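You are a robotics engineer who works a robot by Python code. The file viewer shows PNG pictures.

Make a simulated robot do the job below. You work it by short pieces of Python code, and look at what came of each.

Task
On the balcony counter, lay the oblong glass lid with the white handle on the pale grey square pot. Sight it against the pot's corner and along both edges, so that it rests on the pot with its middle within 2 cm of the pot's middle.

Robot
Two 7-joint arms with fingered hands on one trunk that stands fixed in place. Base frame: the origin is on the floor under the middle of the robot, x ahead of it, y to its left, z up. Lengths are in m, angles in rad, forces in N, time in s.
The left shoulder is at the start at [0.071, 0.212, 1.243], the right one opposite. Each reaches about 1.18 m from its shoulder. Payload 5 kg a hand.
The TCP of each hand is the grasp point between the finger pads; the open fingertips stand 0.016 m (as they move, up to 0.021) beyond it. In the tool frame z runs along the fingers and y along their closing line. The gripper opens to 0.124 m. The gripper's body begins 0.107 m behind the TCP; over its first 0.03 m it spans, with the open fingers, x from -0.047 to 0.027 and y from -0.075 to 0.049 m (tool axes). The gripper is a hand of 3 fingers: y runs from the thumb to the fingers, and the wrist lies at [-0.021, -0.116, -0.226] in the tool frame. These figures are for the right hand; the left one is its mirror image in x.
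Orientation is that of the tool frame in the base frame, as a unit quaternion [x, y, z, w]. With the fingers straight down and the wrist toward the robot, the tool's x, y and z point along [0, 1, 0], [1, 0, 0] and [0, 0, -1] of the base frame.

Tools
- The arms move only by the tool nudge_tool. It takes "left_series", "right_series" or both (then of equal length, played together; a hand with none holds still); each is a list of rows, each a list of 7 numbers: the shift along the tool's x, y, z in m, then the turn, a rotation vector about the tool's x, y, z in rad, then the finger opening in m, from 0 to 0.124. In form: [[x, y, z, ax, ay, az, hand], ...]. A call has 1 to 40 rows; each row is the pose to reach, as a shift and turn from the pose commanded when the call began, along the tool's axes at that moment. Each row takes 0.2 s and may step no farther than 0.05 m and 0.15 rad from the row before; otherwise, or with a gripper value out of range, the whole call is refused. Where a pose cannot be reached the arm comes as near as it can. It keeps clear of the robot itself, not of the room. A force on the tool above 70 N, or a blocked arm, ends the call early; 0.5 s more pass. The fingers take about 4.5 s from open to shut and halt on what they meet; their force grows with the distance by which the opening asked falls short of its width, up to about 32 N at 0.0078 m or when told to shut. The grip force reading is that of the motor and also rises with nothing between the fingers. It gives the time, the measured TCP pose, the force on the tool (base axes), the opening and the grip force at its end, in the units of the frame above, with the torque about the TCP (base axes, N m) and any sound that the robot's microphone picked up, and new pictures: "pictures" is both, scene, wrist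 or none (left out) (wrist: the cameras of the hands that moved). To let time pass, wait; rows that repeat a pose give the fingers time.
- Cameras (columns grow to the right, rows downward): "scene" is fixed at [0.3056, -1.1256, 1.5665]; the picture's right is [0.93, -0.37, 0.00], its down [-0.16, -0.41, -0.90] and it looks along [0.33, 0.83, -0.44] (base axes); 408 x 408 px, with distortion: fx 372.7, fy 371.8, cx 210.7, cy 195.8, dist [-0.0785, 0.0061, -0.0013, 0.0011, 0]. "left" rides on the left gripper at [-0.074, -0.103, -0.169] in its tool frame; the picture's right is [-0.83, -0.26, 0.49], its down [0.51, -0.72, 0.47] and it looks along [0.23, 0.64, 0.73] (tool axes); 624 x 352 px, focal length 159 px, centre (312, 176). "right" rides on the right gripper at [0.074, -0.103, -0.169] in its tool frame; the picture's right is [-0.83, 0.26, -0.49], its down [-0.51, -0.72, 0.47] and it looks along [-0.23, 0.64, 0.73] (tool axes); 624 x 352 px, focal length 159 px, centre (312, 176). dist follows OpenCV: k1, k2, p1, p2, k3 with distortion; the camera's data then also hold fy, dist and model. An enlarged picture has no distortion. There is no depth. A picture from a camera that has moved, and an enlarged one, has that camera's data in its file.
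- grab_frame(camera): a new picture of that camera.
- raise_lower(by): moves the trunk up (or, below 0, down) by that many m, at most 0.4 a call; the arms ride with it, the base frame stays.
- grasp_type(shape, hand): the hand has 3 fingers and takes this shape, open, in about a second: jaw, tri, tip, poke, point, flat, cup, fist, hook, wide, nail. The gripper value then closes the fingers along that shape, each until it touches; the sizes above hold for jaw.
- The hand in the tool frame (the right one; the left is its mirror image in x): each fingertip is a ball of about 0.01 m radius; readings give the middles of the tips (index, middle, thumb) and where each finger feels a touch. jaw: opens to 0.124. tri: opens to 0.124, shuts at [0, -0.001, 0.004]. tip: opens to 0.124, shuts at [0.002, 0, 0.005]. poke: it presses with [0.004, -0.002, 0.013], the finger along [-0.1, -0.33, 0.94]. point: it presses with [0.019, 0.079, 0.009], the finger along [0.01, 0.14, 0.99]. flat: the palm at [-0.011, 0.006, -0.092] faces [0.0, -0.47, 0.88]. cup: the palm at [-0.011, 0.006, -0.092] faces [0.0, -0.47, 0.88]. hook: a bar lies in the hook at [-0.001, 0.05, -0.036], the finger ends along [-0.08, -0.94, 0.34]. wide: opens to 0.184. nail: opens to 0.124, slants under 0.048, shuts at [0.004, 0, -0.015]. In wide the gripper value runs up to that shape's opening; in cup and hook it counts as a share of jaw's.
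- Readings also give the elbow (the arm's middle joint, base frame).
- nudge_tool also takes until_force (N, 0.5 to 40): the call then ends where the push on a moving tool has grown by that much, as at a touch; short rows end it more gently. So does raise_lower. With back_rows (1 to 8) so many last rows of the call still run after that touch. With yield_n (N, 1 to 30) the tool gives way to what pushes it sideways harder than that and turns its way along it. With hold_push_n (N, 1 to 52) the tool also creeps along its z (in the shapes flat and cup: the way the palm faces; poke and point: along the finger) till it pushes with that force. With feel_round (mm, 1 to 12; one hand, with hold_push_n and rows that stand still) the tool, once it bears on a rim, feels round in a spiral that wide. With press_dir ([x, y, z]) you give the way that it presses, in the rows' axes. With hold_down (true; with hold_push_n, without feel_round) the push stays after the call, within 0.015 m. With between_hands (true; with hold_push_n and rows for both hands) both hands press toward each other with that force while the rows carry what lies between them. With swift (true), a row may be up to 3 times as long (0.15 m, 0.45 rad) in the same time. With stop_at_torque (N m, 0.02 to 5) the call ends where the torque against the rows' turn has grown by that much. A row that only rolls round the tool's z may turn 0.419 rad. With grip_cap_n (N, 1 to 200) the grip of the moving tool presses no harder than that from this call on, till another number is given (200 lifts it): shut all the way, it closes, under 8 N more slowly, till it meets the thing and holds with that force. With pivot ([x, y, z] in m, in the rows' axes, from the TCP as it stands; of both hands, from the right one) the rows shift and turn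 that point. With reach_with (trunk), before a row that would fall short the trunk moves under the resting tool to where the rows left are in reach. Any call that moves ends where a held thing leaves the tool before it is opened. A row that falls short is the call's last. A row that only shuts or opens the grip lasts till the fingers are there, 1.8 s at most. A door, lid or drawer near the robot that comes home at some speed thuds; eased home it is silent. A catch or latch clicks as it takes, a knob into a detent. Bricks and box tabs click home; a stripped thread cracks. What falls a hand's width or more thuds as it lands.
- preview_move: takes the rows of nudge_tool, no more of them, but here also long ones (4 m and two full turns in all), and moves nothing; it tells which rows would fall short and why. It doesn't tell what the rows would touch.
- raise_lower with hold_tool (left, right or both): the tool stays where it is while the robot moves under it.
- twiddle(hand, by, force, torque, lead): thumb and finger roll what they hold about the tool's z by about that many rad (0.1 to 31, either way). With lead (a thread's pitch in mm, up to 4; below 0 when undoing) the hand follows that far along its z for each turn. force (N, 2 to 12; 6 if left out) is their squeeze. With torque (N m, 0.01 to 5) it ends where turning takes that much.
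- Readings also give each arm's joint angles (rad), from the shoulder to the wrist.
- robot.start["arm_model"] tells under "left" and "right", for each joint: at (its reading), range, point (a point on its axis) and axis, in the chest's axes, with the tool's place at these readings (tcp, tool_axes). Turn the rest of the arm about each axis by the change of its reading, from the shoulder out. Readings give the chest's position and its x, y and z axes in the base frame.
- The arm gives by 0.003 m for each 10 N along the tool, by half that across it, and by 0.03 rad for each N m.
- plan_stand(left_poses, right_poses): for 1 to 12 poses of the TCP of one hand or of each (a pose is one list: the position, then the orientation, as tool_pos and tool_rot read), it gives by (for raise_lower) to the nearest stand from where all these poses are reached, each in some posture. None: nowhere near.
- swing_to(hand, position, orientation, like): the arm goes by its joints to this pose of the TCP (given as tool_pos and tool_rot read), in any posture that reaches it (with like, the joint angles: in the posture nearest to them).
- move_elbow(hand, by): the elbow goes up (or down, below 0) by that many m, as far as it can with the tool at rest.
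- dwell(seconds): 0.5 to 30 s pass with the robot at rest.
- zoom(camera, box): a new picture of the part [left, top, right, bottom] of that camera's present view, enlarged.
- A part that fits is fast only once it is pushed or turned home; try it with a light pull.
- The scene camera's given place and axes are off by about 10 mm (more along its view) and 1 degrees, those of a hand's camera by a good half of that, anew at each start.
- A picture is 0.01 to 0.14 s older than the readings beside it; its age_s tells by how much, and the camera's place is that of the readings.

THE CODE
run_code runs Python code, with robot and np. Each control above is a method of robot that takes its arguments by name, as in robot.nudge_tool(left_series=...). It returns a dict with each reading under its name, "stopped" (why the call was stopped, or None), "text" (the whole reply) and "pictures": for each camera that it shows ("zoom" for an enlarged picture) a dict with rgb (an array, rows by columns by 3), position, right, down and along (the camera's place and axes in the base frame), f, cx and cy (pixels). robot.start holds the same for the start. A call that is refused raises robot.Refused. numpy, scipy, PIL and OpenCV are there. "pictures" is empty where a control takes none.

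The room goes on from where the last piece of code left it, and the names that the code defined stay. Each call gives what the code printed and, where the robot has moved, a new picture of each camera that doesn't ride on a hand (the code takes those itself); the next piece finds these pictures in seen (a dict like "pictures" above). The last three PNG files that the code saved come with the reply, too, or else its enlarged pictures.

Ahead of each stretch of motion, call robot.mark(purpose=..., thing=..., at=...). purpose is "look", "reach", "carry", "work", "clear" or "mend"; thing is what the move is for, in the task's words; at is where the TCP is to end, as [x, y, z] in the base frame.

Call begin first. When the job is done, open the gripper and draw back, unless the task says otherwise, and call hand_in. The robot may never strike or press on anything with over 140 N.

Request:
begin()

```text
The code runs in /workdir/runs/start0.
clock: 0.0
left_tool_pos: [0.8291, -0.0784, 1.3501]
left_tool_rot: [0.706, 0.708, 0.0, 0.001]
left_ft_force: [0.7, 0.0, -0.7]
left_wrist_torque: [0.0, 0.01, -0.01]
left_gripper_width: 0.1235
left_grasp_force: 0.1
left_shape: jaw
left_fingertips: [[-0.0091, 0.071, 0.0039], [0.0158, 0.0712, 0.0047], [0.0005, -0.0725, 0.0021]]
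left_joint angles: [2.157, 0.164, -0.972, 1.318, 0.915, -1.857, 0.894]
left_elbow: [0.5422, 0.2607, 1.3151]
right_tool_pos: [0.2926, -0.4165, 1.404]
right_tool_rot: [0.707, 0.707, 0.001, 0.0]
right_ft_force: [0.4, -0.5, -0.1]
right_wrist_torque: [-0.01, 0.0, 0.02]
right_gripper_width: 0.1236
right_grasp_force: 0.0
right_shape: jaw
right_fingertips: [[0.0094, 0.071, 0.0039], [-0.016, 0.0717, 0.0051], [-0.0002, -0.0725, 0.0027]]
right_joint angles: [1.731, 1.651, -0.003, 2.257, -1.1, 1.984, -2.379]
right_elbow: [0.0464, -0.6884, 1.2904]
trunk travel left (down, up): [-0.437, 0.126]
chest position: [0.0542, 0.0005, 1.2526]
chest axes: [[0.8922, 0.0004, -0.4517], [-0.0004, 1.0, 0.0], [0.4517, 0.0002, 0.8922]]
at 0 s; pictures: scene
```

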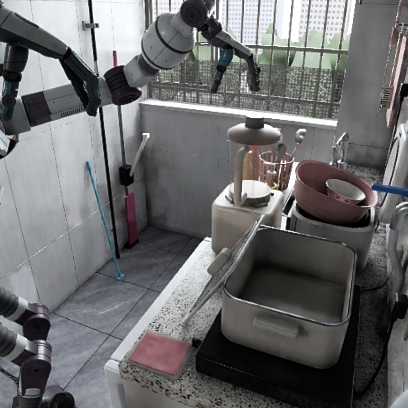

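```python
from PIL import Image
import json
print({k:v for k,v in robot.start.items() if k not in('pictures','text')})
def sv(p,n,s=1):
    im=Image.fromarray(np.asarray(p['rgb']).astype(np.uint8))
    if s!=1: im=im.resize((int(im.width*s),int(im.height*s)),Image.LANCZOS)
    im.save(n)
def info(p): return {k:v for k,v in p.items() if k!='rgb'}, p['rgb'].shape
z=robot.zoom(camera='scene',box=[160,190,380,410-2])
Z0=z['pictures']['zoom'];print(info(Z0));sv(Z0,'z0.png')
L0=robot.grab_frame(camera='left')['pictures']['left'];print(info(L0));sv(L0,'l.png',2)
R0=robot.grab_frame(camera='right')['pictures']['right'];print(info(R0));sv(R0,'r.png',2)
```

```text
{'stopped': None, 'clock': 0.0, 'left_tool_pos': [0.8291, -0.0784, 1.3501], 'left_tool_rot': [0.706, 0.708, 0.0, 0.001], 'left_ft_force': [0.7, 0.0, -0.7], 'left_wrist_torque': [0.0, 0.01, -0.01], 'left_gripper_width': 0.1235, 'left_grasp_force': 0.1, 'left_shape': 'jaw', 'left_fingertips': [[-0.0091, 0.071, 0.0039], [0.0158, 0.0712, 0.0047], [0.0005, -0.0725, 0.0021]], 'left_joint angles': [2.157, 0.164, -0.972, 1.318, 0.915, -1.857, 0.894], 'left_elbow': [0.5422, 0.2607, 1.3151], 'right_tool_pos': [0.2926, -0.4165, 1.404], 'right_tool_rot': [0.707, 0.707, 0.001, 0.0], 'right_ft_force': [0.4, -0.5, -0.1], 'right_wrist_torque': [-0.01, 0.0, 0.02], 'right_gripper_width': 0.1236, 'right_grasp_force': 0.0, 'right_shape': 'jaw', 'right_fingertips': [[0.0094, 0.071, 0.0039], [-0.016, 0.0717, 0.0051], [-0.0002, -0.0725, 0.0027]], 'right_joint angles': [1.731, 1.651, -0.003, 2.257, -1.1, 1.984, -2.379], 'right_elbow': [0.0464, -0.6884, 1.2904], 'trunk travel left (down, up)': [-0.437, 0.126], 'chest position': [0.0542, 0.0005, 1.2526], 'chest axes': [[0.8922, 0.0004, -0.4517], [-0.0004, 1.0, 0.0], [0.4517, 0.0002, 0.8922]], 'arm_model':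 {'left': {'at': [2.15723, 0.16458, -0.97162, 1.31772, 0.91385, -1.85651, 0.89431], 'range': [[-1.15192, 2.96706], [-0.40143, 2.56563], [-2.56563, 2.56563], [0.03491, 2.51327], [-2.86234, 2.86234], [-2.00713, 2.00713], [-3.00197, 3.00197]], 'point': [[0.02, 0.1279, 0.0], [0.02, 0.2117, 0.0], [0.1379, 0.2352, 0.0783], [0.4059, 0.2608, 0.2807], [0.4381, 0.1682, 0.3886], [0.4419, -0.0563, 0.588], [0.4912, -0.0563, 0.5637]], 'axis': [[0.0, -1.0, 0.0], [-0.5534, 0.0, 0.8329], [-0.8217, -0.1638, -0.5459], [0.5339, -0.5564, -0.6367], [-0.0127, 0.7477, -0.664], [-0.3435, -0.6269, -0.6993], [-0.8975, -0.0004, 0.4411]], 'slides': [False, False, False, False, False, False, False], 'tcp': [0.647, -0.0776, 0.439], 'tool_axes': [[-0.0008, 1.0, -0.0008], [0.8924, 0.0011, 0.4513], [0.4513, -0.0003, -0.8924]]}, 'right': {'at': [1.73102, 1.65091, -0.00332, 2.25619, -1.09991, 1.98479, -2.37958], 'range': [[-1.15192, 2.96706], [-0.40143, 2.56563], [-2.56563, 2.56563], [0.03491, 2.51327], [-2.86234, 2.86234], [-2.00713, 2.00713], [-3.00197, 3.00197]], 'point': [[0.02, -0.128, 0.0], [0.02, -0.2117, 0.0], [0.0086, -0.3548, -0.0018], [-0.0234, -0.6886, 0.0294], [-0.0392, -0.6272, 0.1606], [-0.0605, -0.4378, 0.3927], [-0.0111, -0.4377, 0.3685]], 'axis': [[0.0, -1.0, 0.0], [0.1596, 0.0, -0.9872], [-0.0789, -0.9968, -0.0128], [-0.9846, 0.08, -0.1557], [-0.071, 0.6307, 0.7727], [-0.3041, 0.7241, -0.619], [0.8983, 0.0017, -0.4394]], 'slides': [False, False, False, False, False, False, False], 'tcp': [0.1449, -0.416, 0.2441], 'tool_axes': [[-0.0011, 1.0, 0.0016], [0.8915, 0.0002, 0.453], [0.453, 0.002, -0.8915]]}}}
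({'position': array([ 0.3056, -1.1256,  1.5665]), 'right': array([ 0.928 , -0.3726,  0.    ]), 'down': array([-0.1646, -0.4098, -0.8972]), 'along': array([ 0.3343,  0.8326, -0.4416]), 'f': 663.0, 'cx': 93.2, 'cy': 10.8, 'age_s': 0.121}, (408, 408, 3))
({'position': array([ 0.7252, -0.1513,  1.5212]), 'right': array([-0.2609, -0.8307, -0.4918]), 'down': array([-0.7221,  0.5061, -0.4718]), 'along': array([ 0.6408,  0.232 , -0.7318]), 'f': 159.3, 'cx': 312.0, 'cy': 176.0, 'age_s': 0.125}, (352, 624, 3))
({'position': array([ 0.19  , -0.3429,  1.5748]), 'right': array([ 0.2618, -0.8304,  0.4918]), 'down': array([-0.7205, -0.5072, -0.4729]), 'along': array([ 0.6421, -0.2305, -0.7311]), 'f': 159.3, 'cx': 312.0, 'cy': 176.0, 'age_s': 0.101}, (352, 624, 3))
at 0 s; pictures: z0.png, l.png, r.png
```

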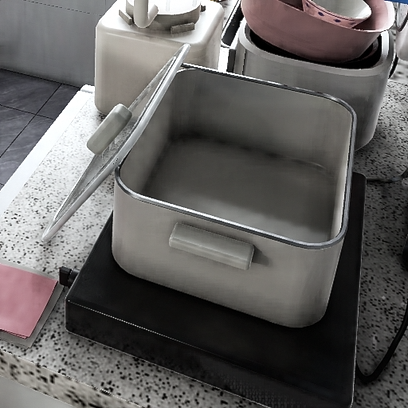

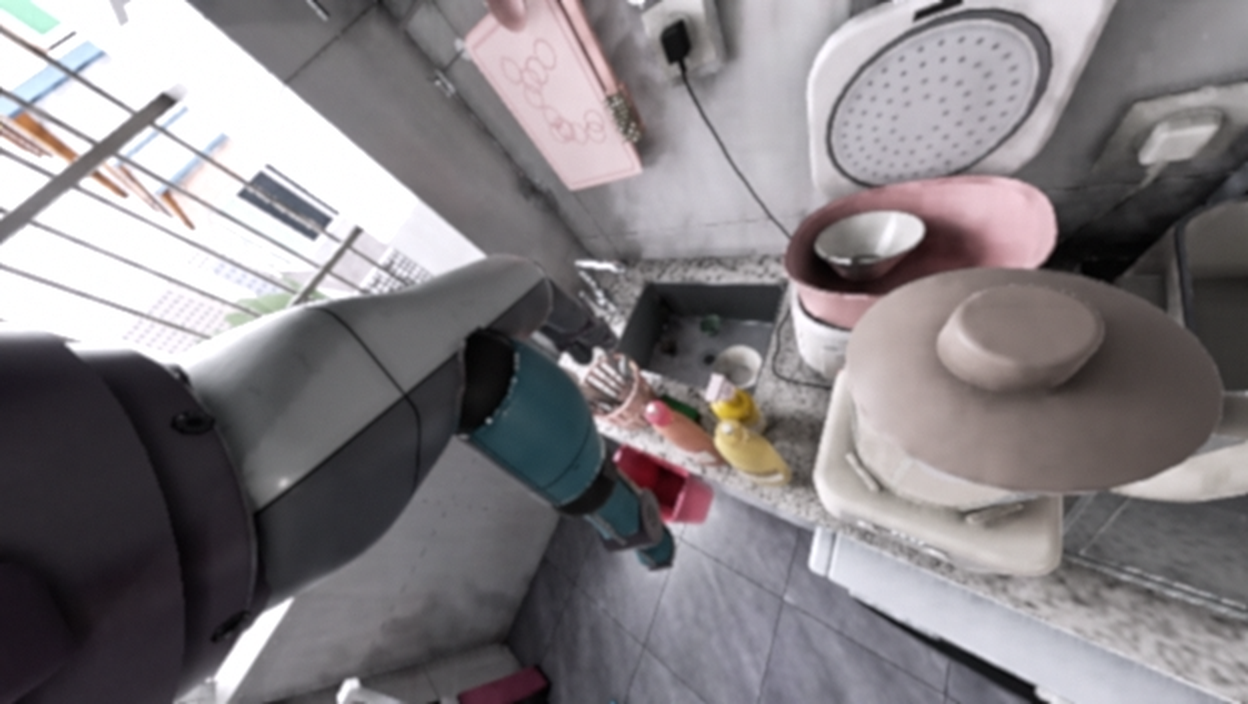

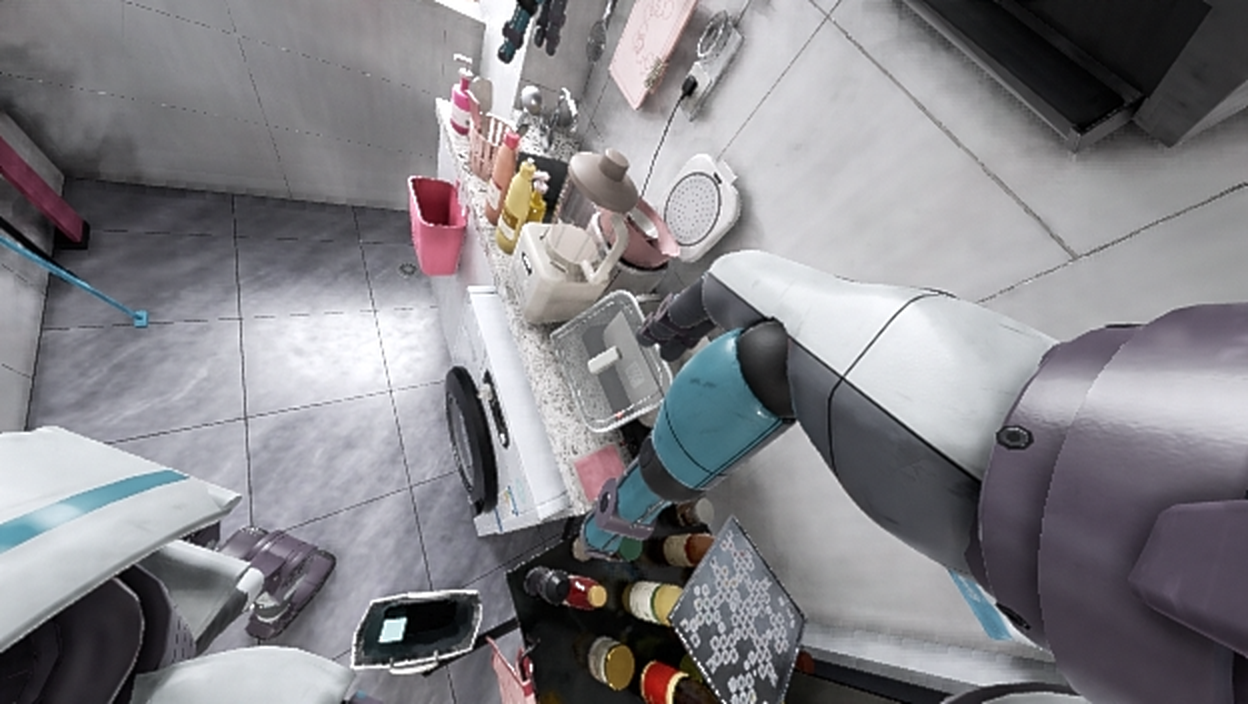

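```python
def zoom(cam,box,n,s=2):
    p=robot.zoom(camera=cam,box=box)['pictures']['zoom'];sv(p,n,s);print(info(p));return p
ZR=zoom('right',[262,135,352,225],'zr.png',2.5)
ZS=zoom('scene',[175,215,295,335],'zs.png',2.5)
ZP=zoom('scene',[210,205,370,365],'zp.png',2.5)
```

```text
({'position': array([ 0.19  , -0.3429,  1.5748]), 'right': array([ 0.2618, -0.8304,  0.4918]), 'down': array([-0.7205, -0.5072, -0.4729]), 'along': array([ 0.6421, -0.2305, -0.7311]), 'f': 623.1, 'cx': 331.6, 'cy': 160.4, 'age_s': 0.101}, (352, 624, 3))
({'position': array([ 0.3056, -1.1256,  1.5665]), 'right': array([ 0.928 , -0.3726,  0.    ]), 'down': array([-0.1646, -0.4098, -0.8972]), 'along': array([ 0.3343,  0.8326, -0.4416]), 'f': 1240.3, 'cx': 121.8, 'cy': -64.1, 'age_s': 0.121}, (408, 408, 3))
({'position': array([ 0.3056, -1.1256,  1.5665]), 'right': array([ 0.928 , -0.3726,  0.    ]), 'down': array([-0.1646, -0.4098, -0.8972]), 'along': array([ 0.3343,  0.8326, -0.4416]), 'f': 915.3, 'cx': 3.1, 'cy': -22.8, 'age_s': 0.121}, (408, 408, 3))
at 0 s; pictures: zr.png, zs.png, zp.png
```

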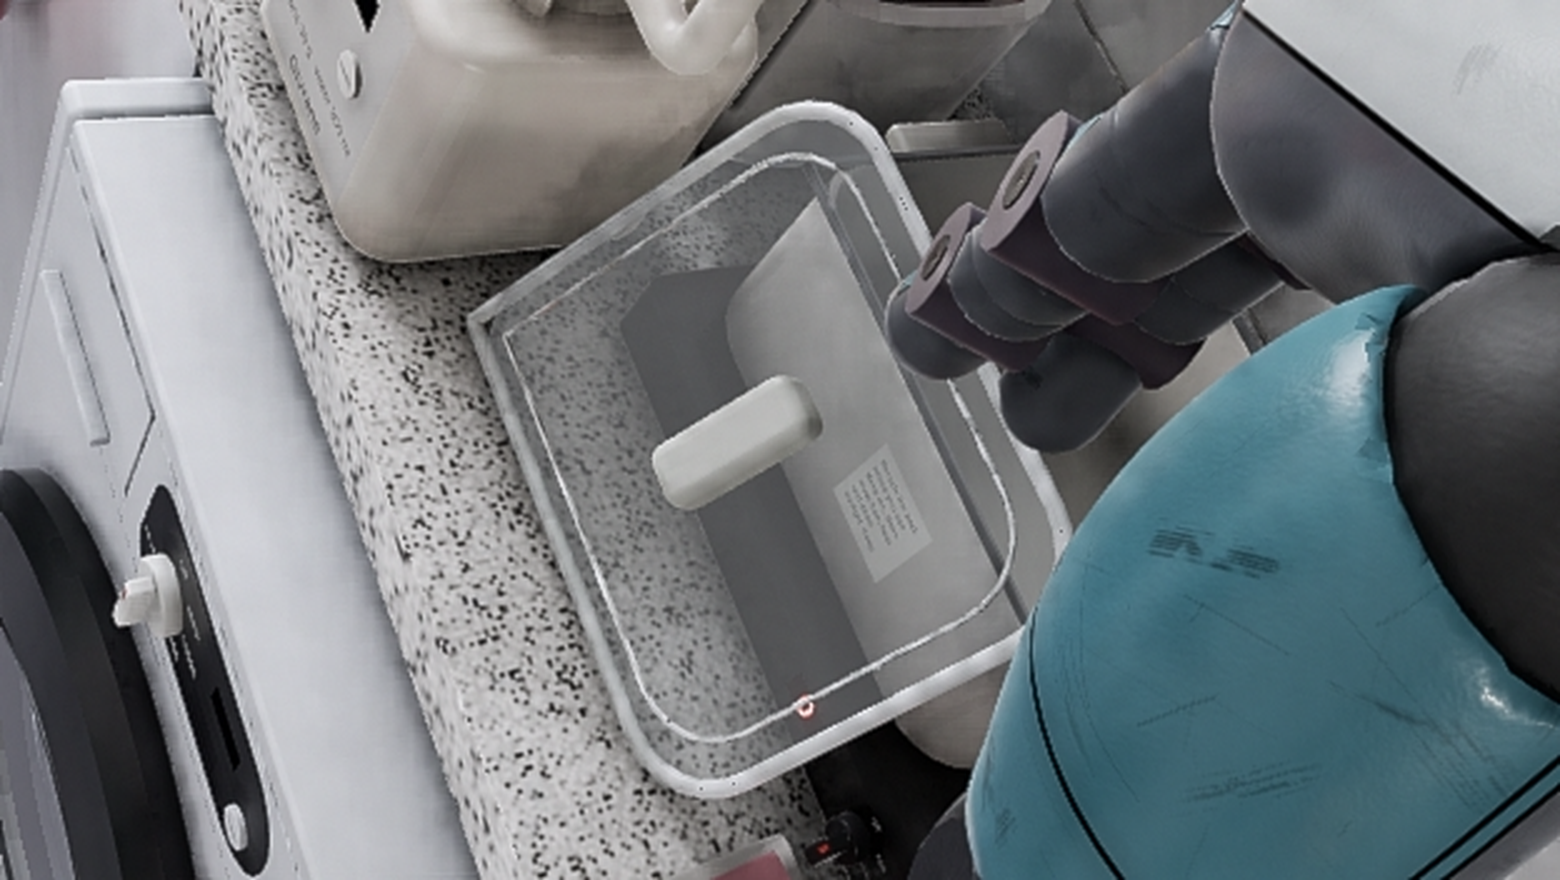

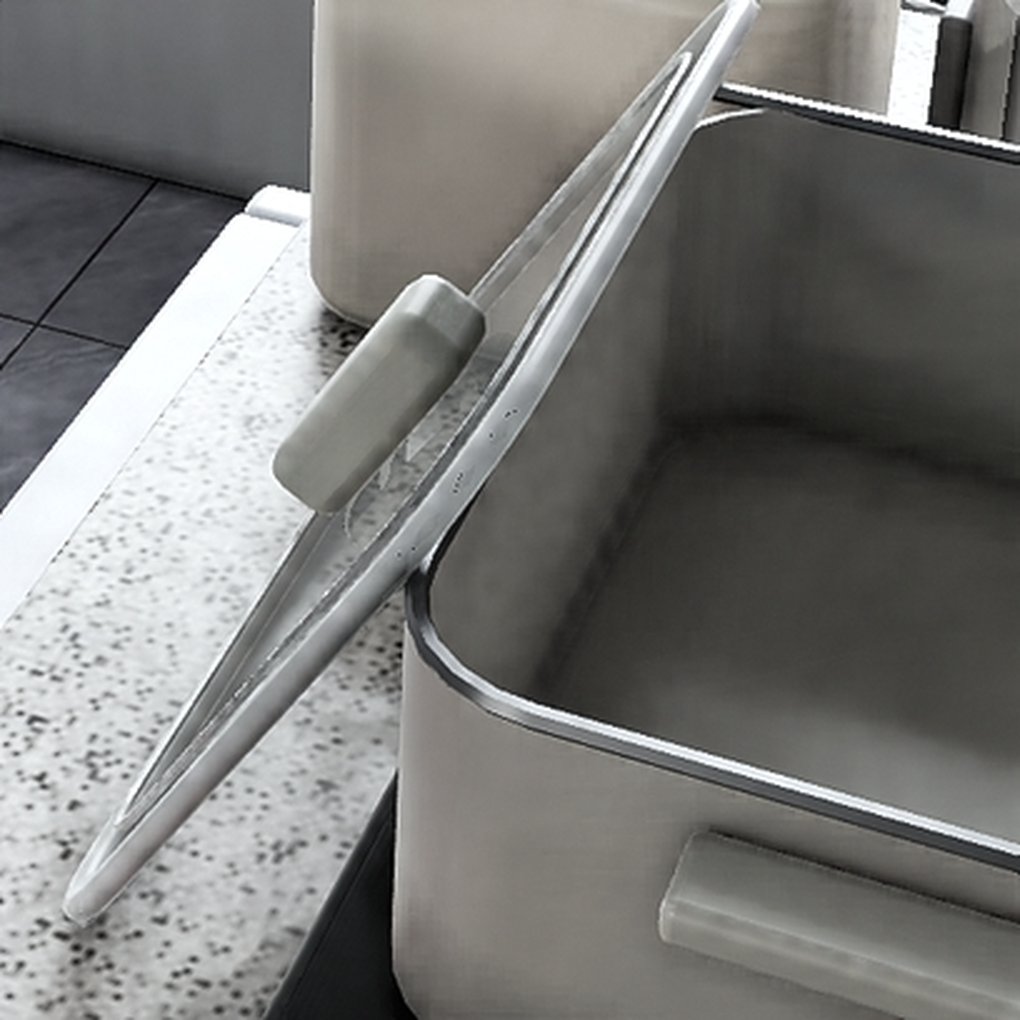

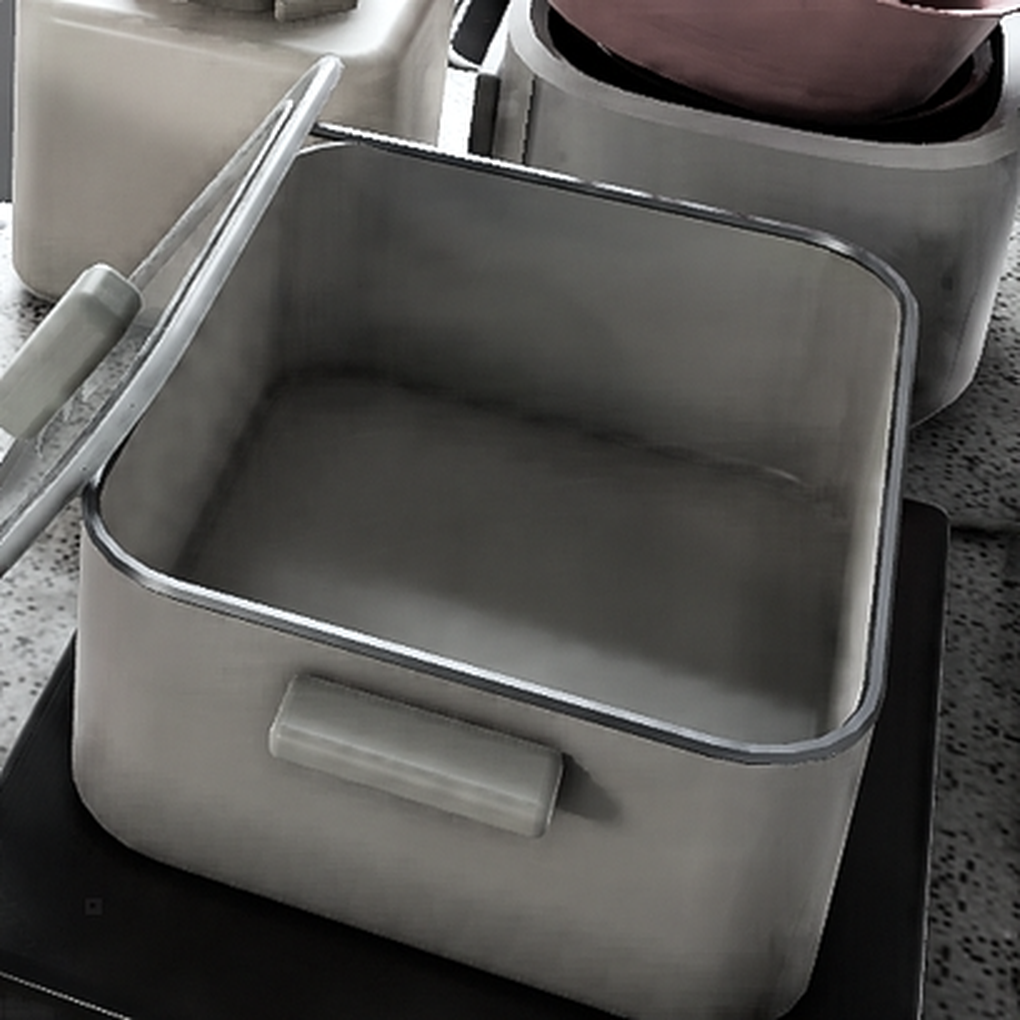

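```python
def ray(p,u,v,s=1):
    u=(u+.5)/s-.5;v=(v+.5)/s-.5
    d=np.array(p['along'])+np.array(p['right'])*(u-p['cx'])/p['f']+np.array(p['down'])*(v-p['cy'])/p['f']
    return np.array(p['position']),d/np.linalg.norm(d)
def tri(*rs):
    A=sum(np.eye(3)-np.outer(d,d) for o,d in rs);b=sum((np.eye(3)-np.outer(d,d))@o for o,d in rs)
    x=np.linalg.solve(A,b);return x.round(4),[round(float(np.linalg.norm(np.cross(x-o,d))),4) for o,d in rs]
def onz(r,z): o,d=r;return o+d*(z-o[2])/d[2]
def proj(p,X,s=1):
    X=np.atleast_2d(X)-np.array(p['position']);z=X@np.array(p['along'])
    return (np.c_[p['cx']+p['f']*(X@np.array(p['right']))/z,p['cy']+p['f']*(X@np.array(p['down']))/z]+.5)*s-.5
print('handle low top',tri(ray(ZR,668,484,2.5),ray(ZS,274,462,2.5)))
print('handle up top',tri(ray(ZR,795,398,2.5),ray(ZS,420,283,2.5)))
print('handle mid',tri(ray(ZR,738,442,2.5),ray(ZS,378,392,2.5)))
print('lid near low corner',tri(ray(ZR,680,790,2.5),ray(ZS,78,915,2.5)))
print('lid far up corner',tri(ray(ZR,835,108,2.5),ray(ZS,745,2,2.5)))
ZL=zoom('left',[504,70,624,320],'zl.png',2.5)
ZS2=zoom('scene',[110,280,230,400],'zs2.png',2.5)
ZR2=zoom('right',[230,120,400,290],'zr2.png',2.5)
```

```text
handle low top (array([ 0.571 , -0.4597,  1.0246]), [0.01, 0.01])
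handle up top (array([ 0.6021, -0.4811,  1.0877]), [0.0056, 0.0056])
handle mid (array([ 0.5939, -0.4749,  1.0505]), [0.007, 0.007])
lid near low corner (array([ 0.4847, -0.5355,  0.9525]), [0.0082, 0.0082])
lid far up corner (array([ 0.7234, -0.4384,  1.1288]), [0.0058, 0.0058])
({'position': array([ 0.7252, -0.1513,  1.5212]), 'right': array([-0.2609, -0.8307, -0.4918]), 'down': array([-0.7221,  0.5061, -0.4718]), 'along': array([ 0.6408,  0.232 , -0.7318]), 'f': 224.3, 'cx': 184.7, 'cy': 149.2, 'age_s': 0.125}, (352, 624, 3))
({'position': array([ 0.3056, -1.1256,  1.5665]), 'right': array([ 0.928 , -0.3726,  0.    ]), 'down': array([-0.1646, -0.4098, -0.8972]), 'along': array([ 0.3343,  0.8326, -0.4416]), 'f': 1197.7, 'cx': 339.8, 'cy': -272.8, 'age_s': 0.121}, (408, 408, 3))
({'position': array([ 0.19  , -0.3429,  1.5748]), 'right': array([ 0.2618, -0.8304,  0.4918]), 'down': array([-0.7205, -0.5072, -0.4729]), 'along': array([ 0.6421, -0.2305, -0.7311]), 'f': 329.9, 'cx': 305.8, 'cy': 116.0, 'age_s': 0.101}, (352, 624, 3))
at 0 s; pictures: zl.png, zs2.png, zr2.png
```

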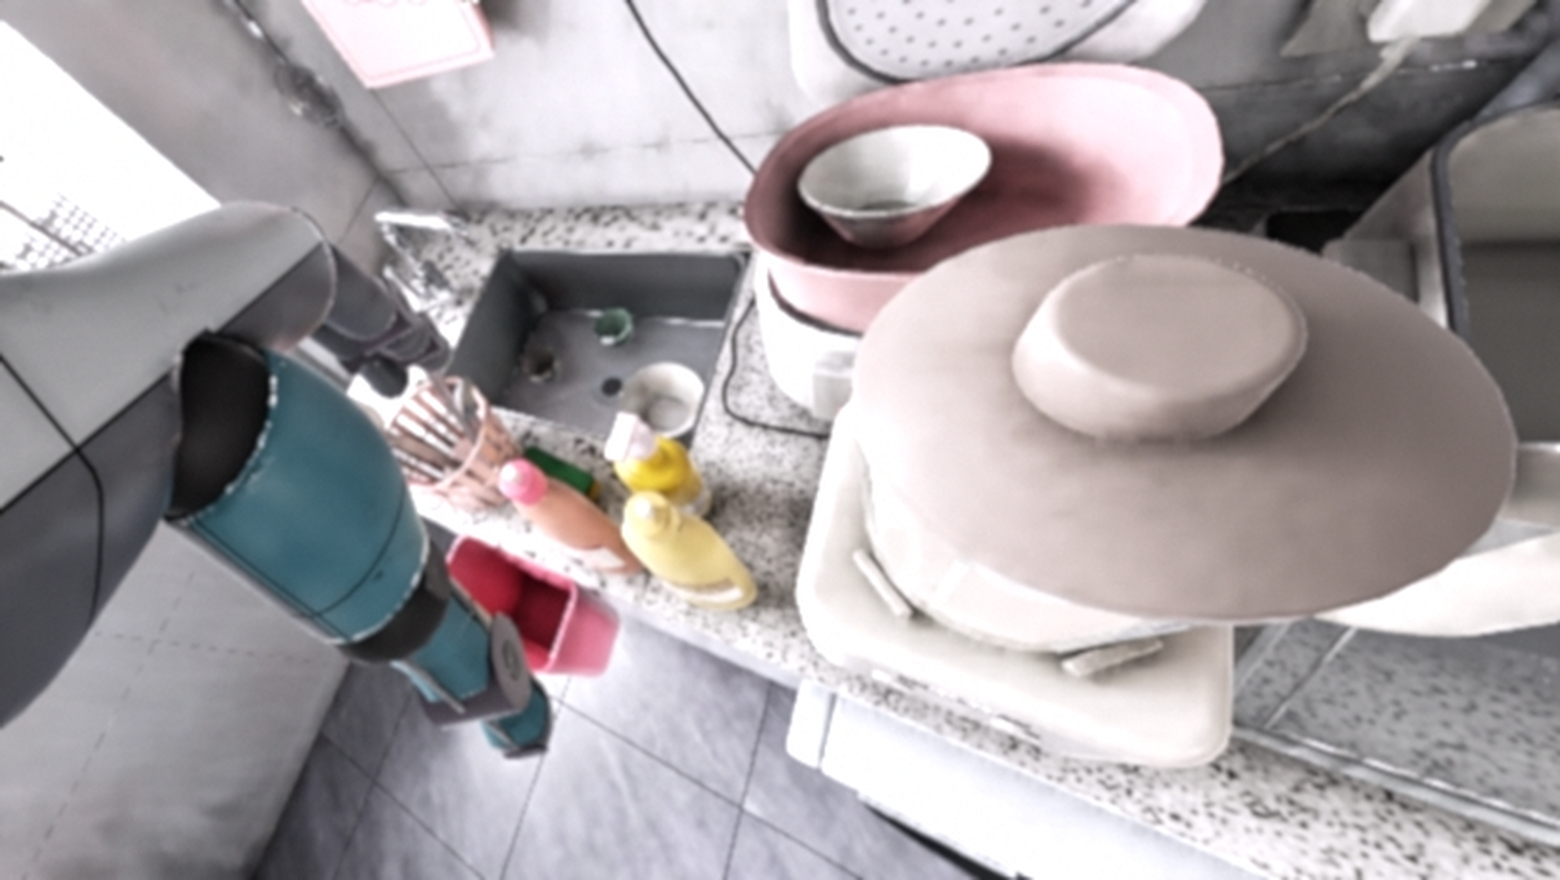

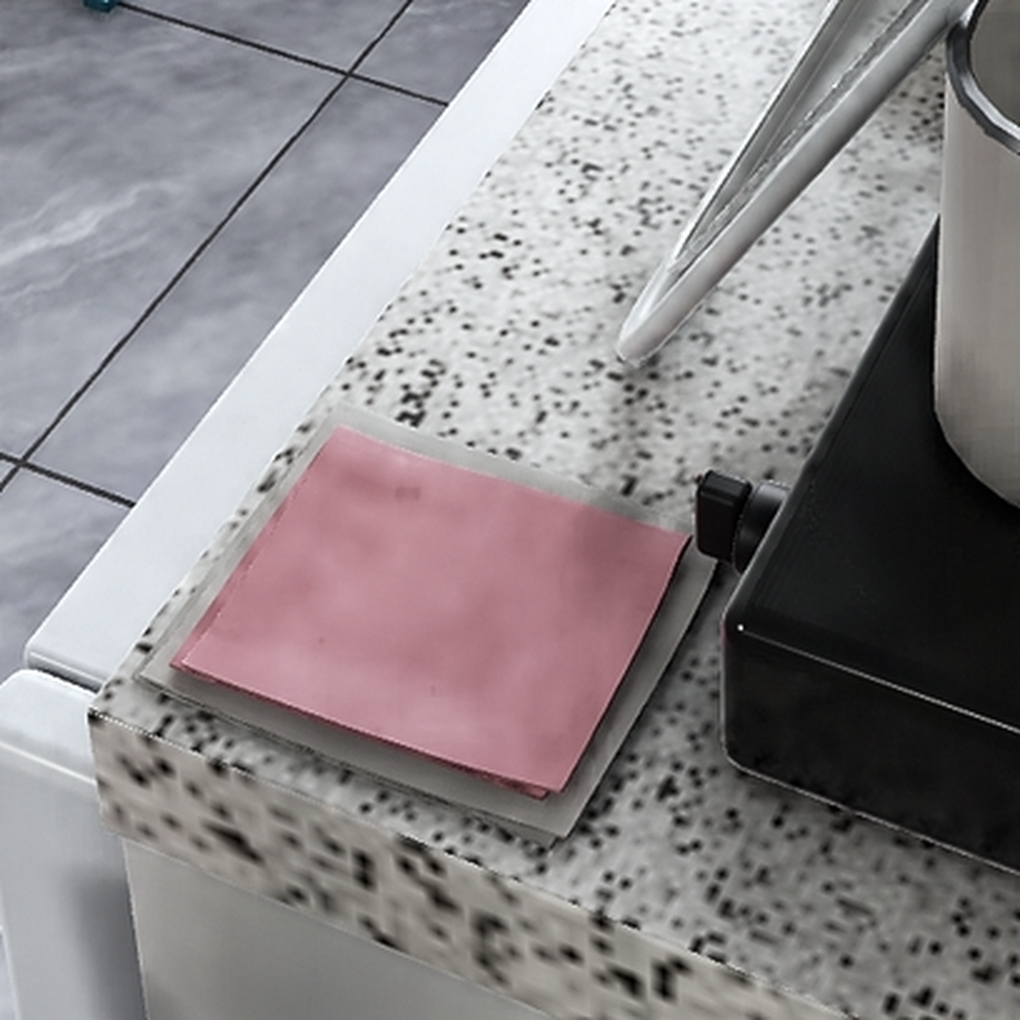

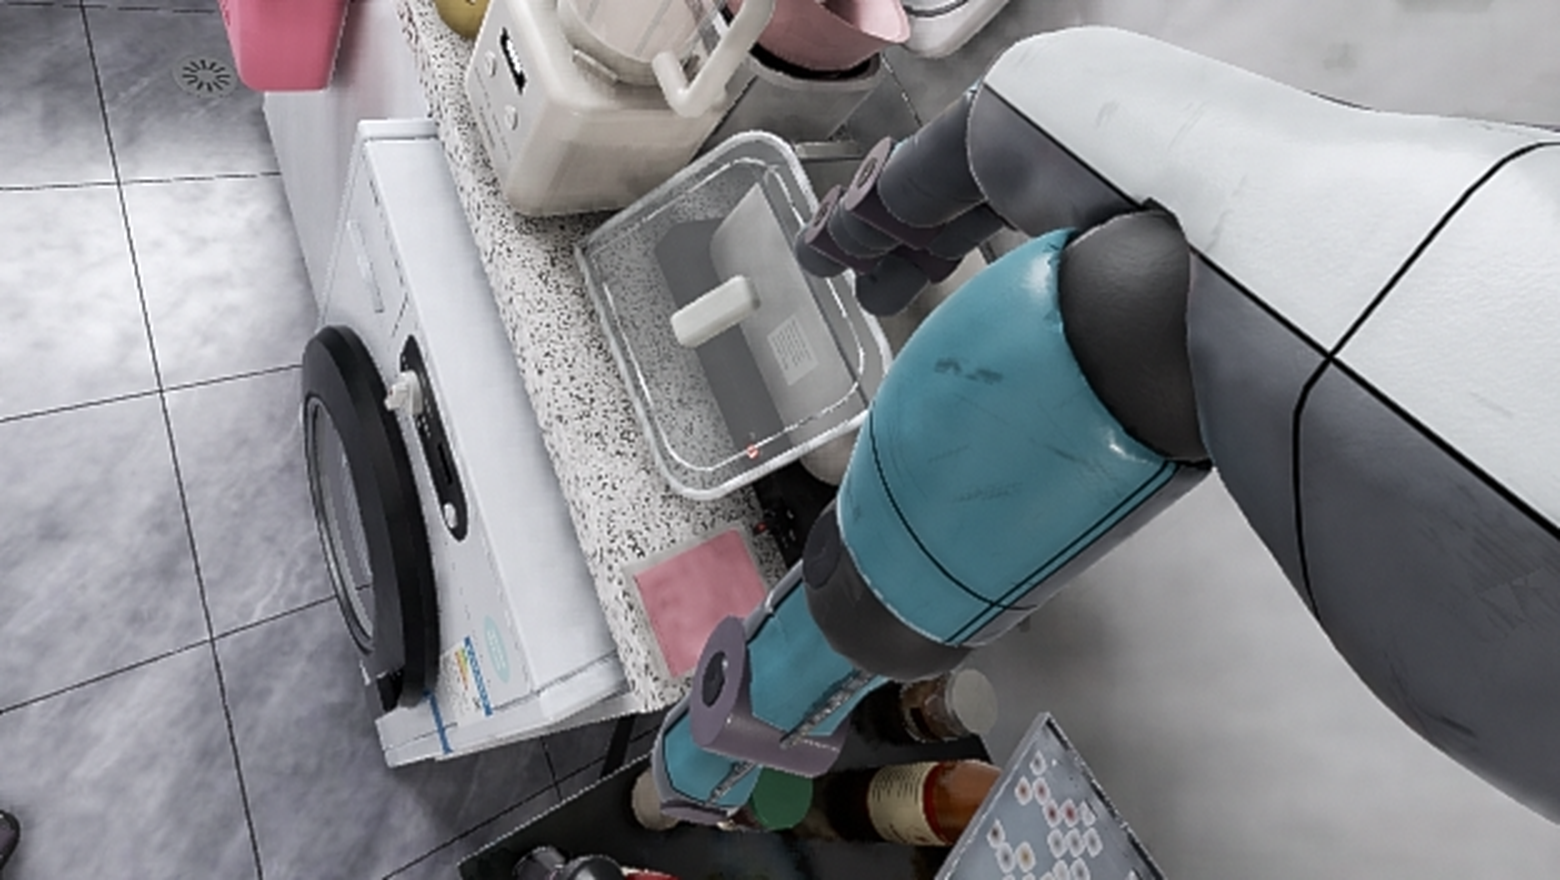

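```python
from scipy.spatial.transform import Rotation as Rot
from PIL import ImageDraw
S=robot.start
def pose(r,h): return np.array(r[h+'_tool_pos']),Rot.from_quat(r[h+'_tool_rot']).as_matrix()
def tips(r,h):
    p,R=pose(r,h);return p+np.array(r[h+'_fingertips'])@R.T
def over(p,n,pts=[],lines=[],s=2.5):
    im=Image.fromarray(np.asarray(p['rgb']).astype(np.uint8));im=im.resize((int(im.width*s),int(im.height*s)),Image.LANCZOS);d=ImageDraw.Draw(im)
    for X in pts:
        for u,v in proj(p,X,s): d.ellipse([u-3,v-3,u+3,v+3],outline='red')
    for i,L in enumerate(lines):
        d.line([tuple(x) for x in proj(p,L,s)],fill=['red','lime','yellow','cyan'][i%4],width=1)
    im.save(n)
ZA=zoom('scene',[195,30,275,110],'za.png');over(ZA,'za.png',[tips(S,'left')])
ZB=zoom('scene',[0,30,120,150],'zb.png');over(ZB,'zb.png',[tips(S,'right')])
print(proj(ZA,tips(S,'left'),2.5),proj(ZB,tips(S,'right'),2.5))
ZC=zoom('right',[230,0,310,60],'zc.png');over(ZC,'zc.png',[tips(S,'left')])
print(proj(ZC,tips(S,'left'),2.5), proj(ZR2,tips(S,'right'),2.5))
```

```text
({'position': array([ 0.3056, -1.1256,  1.5665]), 'right': array([ 0.928 , -0.3726,  0.    ]), 'down': array([-0.1646, -0.4098, -0.8972]), 'along': array([ 0.3343,  0.8326, -0.4416]), 'f': 1840.4, 'cx': 82.3, 'cy': 833.9, 'age_s': 0.121}, (408, 408, 3))
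({'position': array([ 0.3056, -1.1256,  1.5665]), 'right': array([ 0.928 , -0.3726,  0.    ]), 'down': array([-0.1646, -0.4098, -0.8972]), 'along': array([ 0.3343,  0.8326, -0.4416]), 'f': 1178.7, 'cx': 696.5, 'cy': 550.8, 'age_s': 0.121}, (408, 408, 3))
[[860.11521866 793.77154188]
 [812.76700144 779.98720045]
 [322.54489137 822.20396533]] [[829.95597457 717.66185623]
 [846.69989677 747.70758315]
 [147.1932257  782.84446677]]
({'position': array([ 0.19  , -0.3429,  1.5748]), 'right': array([ 0.2618, -0.8304,  0.4918]), 'down': array([-0.7205, -0.5072, -0.4729]), 'along': array([ 0.6421, -0.2305, -0.7311]), 'f': 934.6, 'cx': 558.4, 'cy': 1032.5, 'age_s': 0.101}, (352, 624, 3))
[[822.24565462 373.36639185]
 [729.07495035 301.91227662]
 [483.73694654 412.1754876 ]] [[807.13744895 258.39330867]
 [871.25927565 300.22258828]
 [683.32913629 784.99311373]]
at 0 s; pictures: za.png, zb.png, zc.png
```

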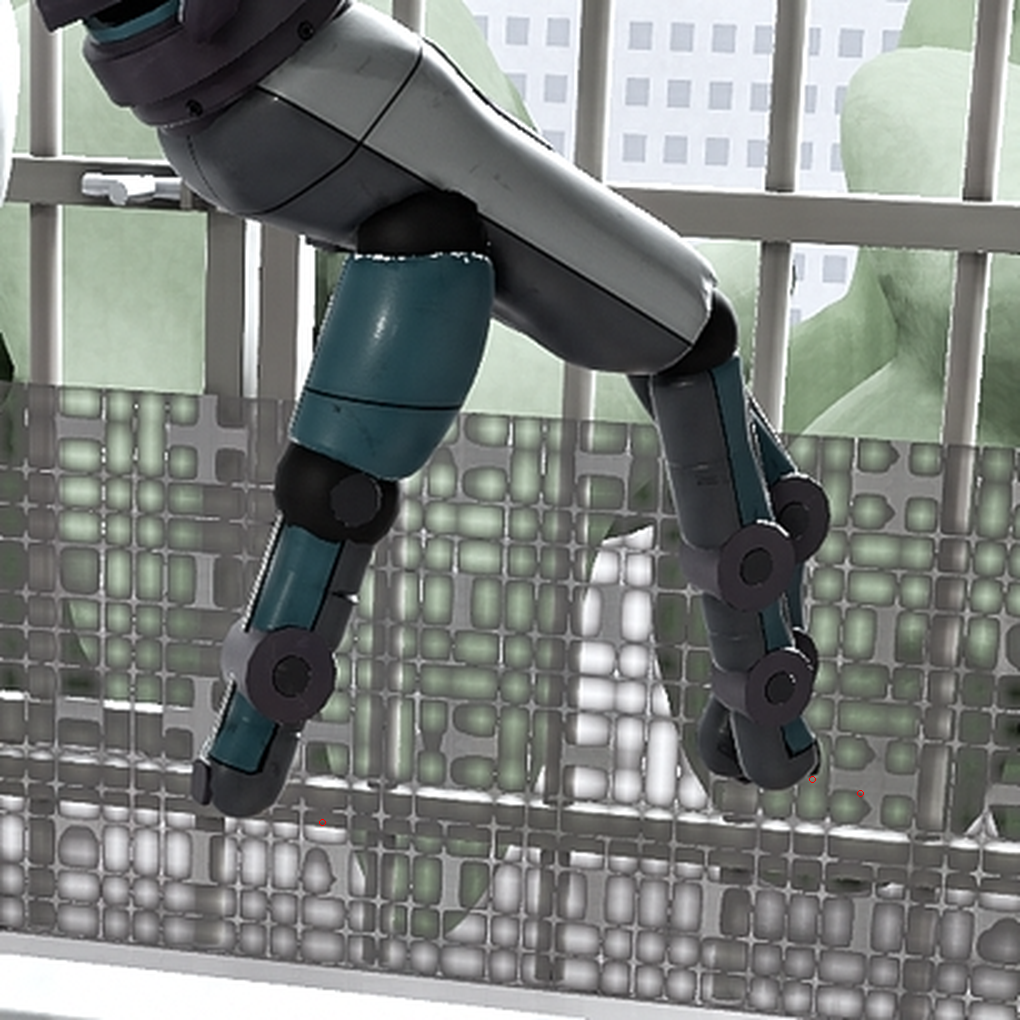

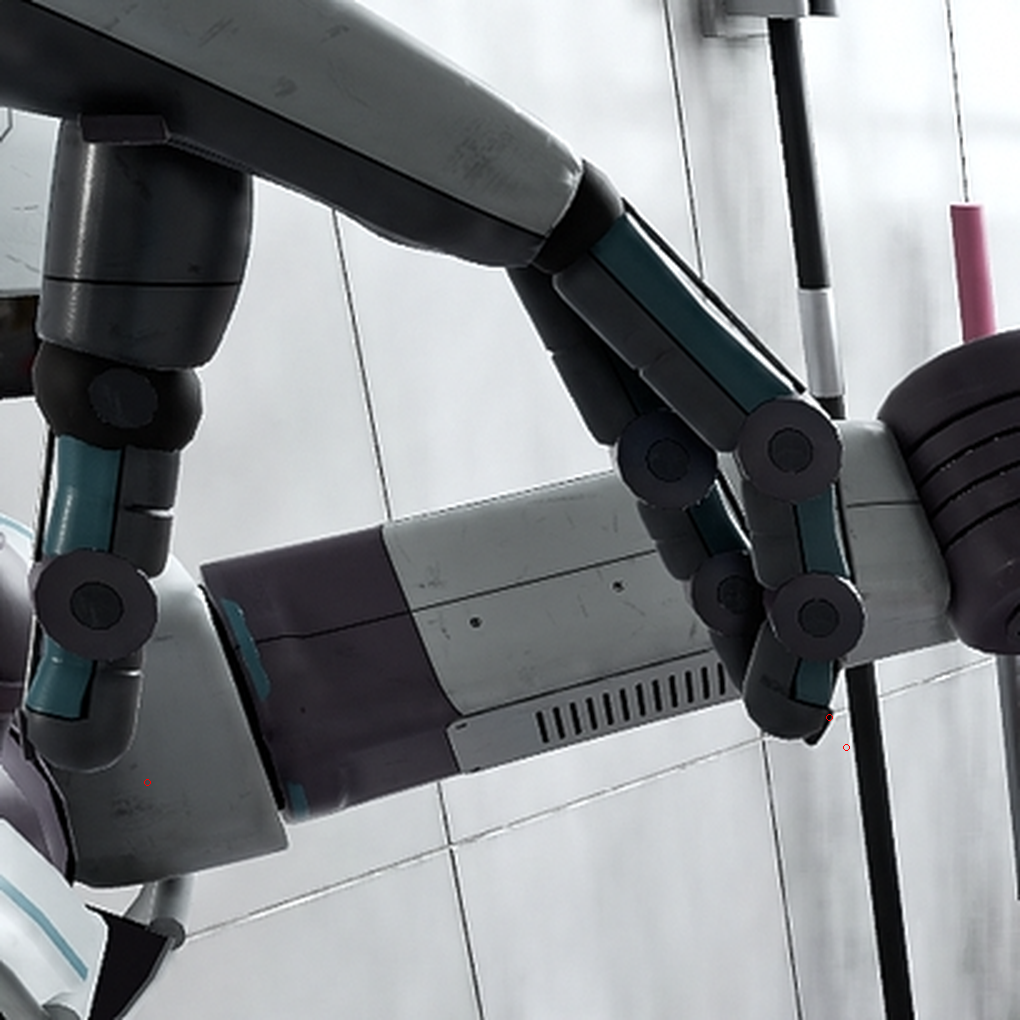

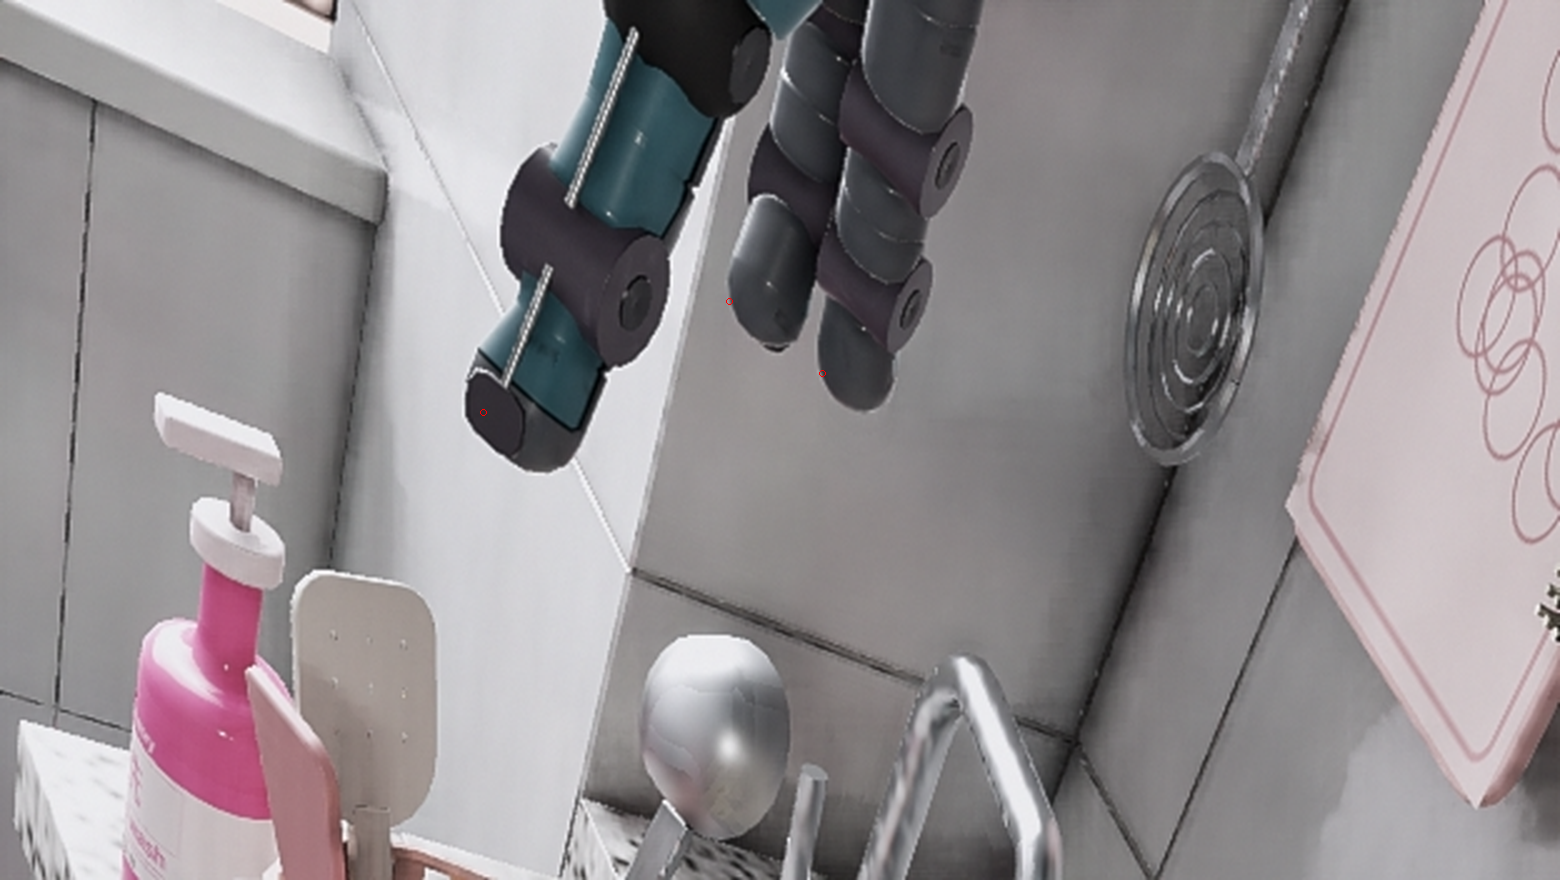

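```python
from scipy.optimize import least_squares
for q in [(349,75),(22,462)]: print(onz(ray(ZS2,*q,2.5),0))
for q in [(119,183),(161,390),(212,639)]: print(onz(ray(ZR2,*q,2.5),0))
def corr(p,c):
    M=np.c_[p['right'],p['down'],p['along']];U,_,V=np.linalg.svd(M);M=U@V
    M2=M@Rot.from_rotvec(c[3:]).as_matrix();q=dict(p);q['position']=np.array(p['position'])+M@c[:3]
    q['right'],q['down'],q['along']=M2.T;return q
def rrect(a,b,r,n=12,m=10):
    P=[]
    for k,(sx,sy) in enumerate([(1,1),(-1,1),(-1,-1),(1,-1)]):
        for t in np.linspace(k*np.pi/2,(k+1)*np.pi/2,n): P.append([sx*(a-r)+r*np.cos(t),sy*(b-r)+r*np.sin(t),0])
    P.append(P[0]);return np.array(P)
def dpoly(Q,P):
    Q=np.array(Q,float);A=P[:-1];B=P[1:];D=B-A
    t=np.clip(((Q[:,None]-A)*D).sum(2)/((D*D).sum(1)+1e-12),0,1)
    E=Q[:,None]-(A+t[...,None]*D);d=np.linalg.norm(E,axis=2);i=d.argmin(1);j=np.arange(len(Q))
    return d[j,i]*np.sign(D[i,0]*E[j,i,1]-D[i,1]*E[j,i,0])
lidR=[(810,110),(850,120),(880,160),(910,215),(1025,450),(1055,510),(1000,652),(900,703),(800,752),(740,783),(700,790),(660,770),(625,715),(590,620),(550,520),(510,420),(600,235),(700,163),(760,125)]
lidS=[(80,905),(130,845),(200,775),(300,670),(400,565),(480,460),(540,360),(600,258),(680,125),(740,15),(600,160),(490,283),(310,530),(200,700)]
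potS=[(320,130),(500,168),(700,212),(820,240),(880,270),(908,320),(900,440),(885,600),(873,700),(840,740),(780,752),(700,738),(500,680),(300,620),(150,578),(100,538),(90,500),(110,460)]
known=[(ZA,'s',tips(S,'left'),[(778,752),(735,742),(244,780)],6),(ZB,'s',tips(S,'right')[1:],[(787,696),(78,724)],7),(ZC,'r',tips(S,'left'),[(857,374),(769,310),(536,424)],7),(ZR,'r',tips(S,'right')[:2],[(938,325),(1055,395)],12),(ZR2,'r',tips(S,'right')[2:],[(705,775)],12)]
shared=[(ZS2,(338,425),ZR2,(634,577)),(ZS2,(689,536),ZR2,(735,528)),(ZS2,(170,665),ZR2,(675,680))]
def lidpts(x): return x[:3]+rrect(*x[6:9])@Rot.from_rotvec(x[3:6]).as_matrix().T
def potpts(x): return x[:3]+rrect(*x[4:7])@Rot.from_euler('z',x[3]).as_matrix().T
print(np.array([onz(ray(ZP,*q,2.5),1.1) for q in potS]).round(3))
```

```text
[0.62765757 0.72988558 0.        ]
[ 3.35077362e-01  4.30979180e-01 -2.22044605e-16]
[0.98300303 0.38343248 0.        ]
[0.68862177 0.09162939 0.        ]
[ 0.39267844 -0.20252511  0.        ]
[[ 0.711 -0.447  1.1  ]
 [ 0.762 -0.498  1.1  ]
 [ 0.814 -0.552  1.1  ]
 [ 0.843 -0.584  1.1  ]
 [ 0.85  -0.608  1.1  ]
 [ 0.838 -0.636  1.1  ]
 [ 0.79  -0.687  1.1  ]
 [ 0.734 -0.744  1.1  ]
 [ 0.704 -0.774  1.1  ]
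 [ 0.686 -0.782  1.1  ]
 [ 0.668 -0.78   1.1  ]
 [ 0.651 -0.768  1.1  ]
 [ 0.613 -0.729  1.1  ]
 [ 0.572 -0.687  1.1  ]
 [ 0.539 -0.655  1.1  ]
 [ 0.533 -0.634  1.1  ]
 [ 0.537 -0.617  1.1  ]
 [ 0.551 -0.601  1.1  ]]
at 0 s; pictures: none, as the robot has not moved
```

```python
ZF=zoom('right',[100,140,220,230],'zf.png',2.5)
```

```text
({'position': array([ 0.19  , -0.3429,  1.5748]), 'right': array([ 0.2618, -0.8304,  0.4918]), 'down': array([-0.7205, -0.5072, -0.4729]), 'along': array([ 0.6421, -0.2305, -0.7311]), 'f': 623.1, 'cx': 906.5, 'cy': 140.8, 'age_s': 0.101}, (352, 624, 3))
at 0 s; pictures: zf.png
```

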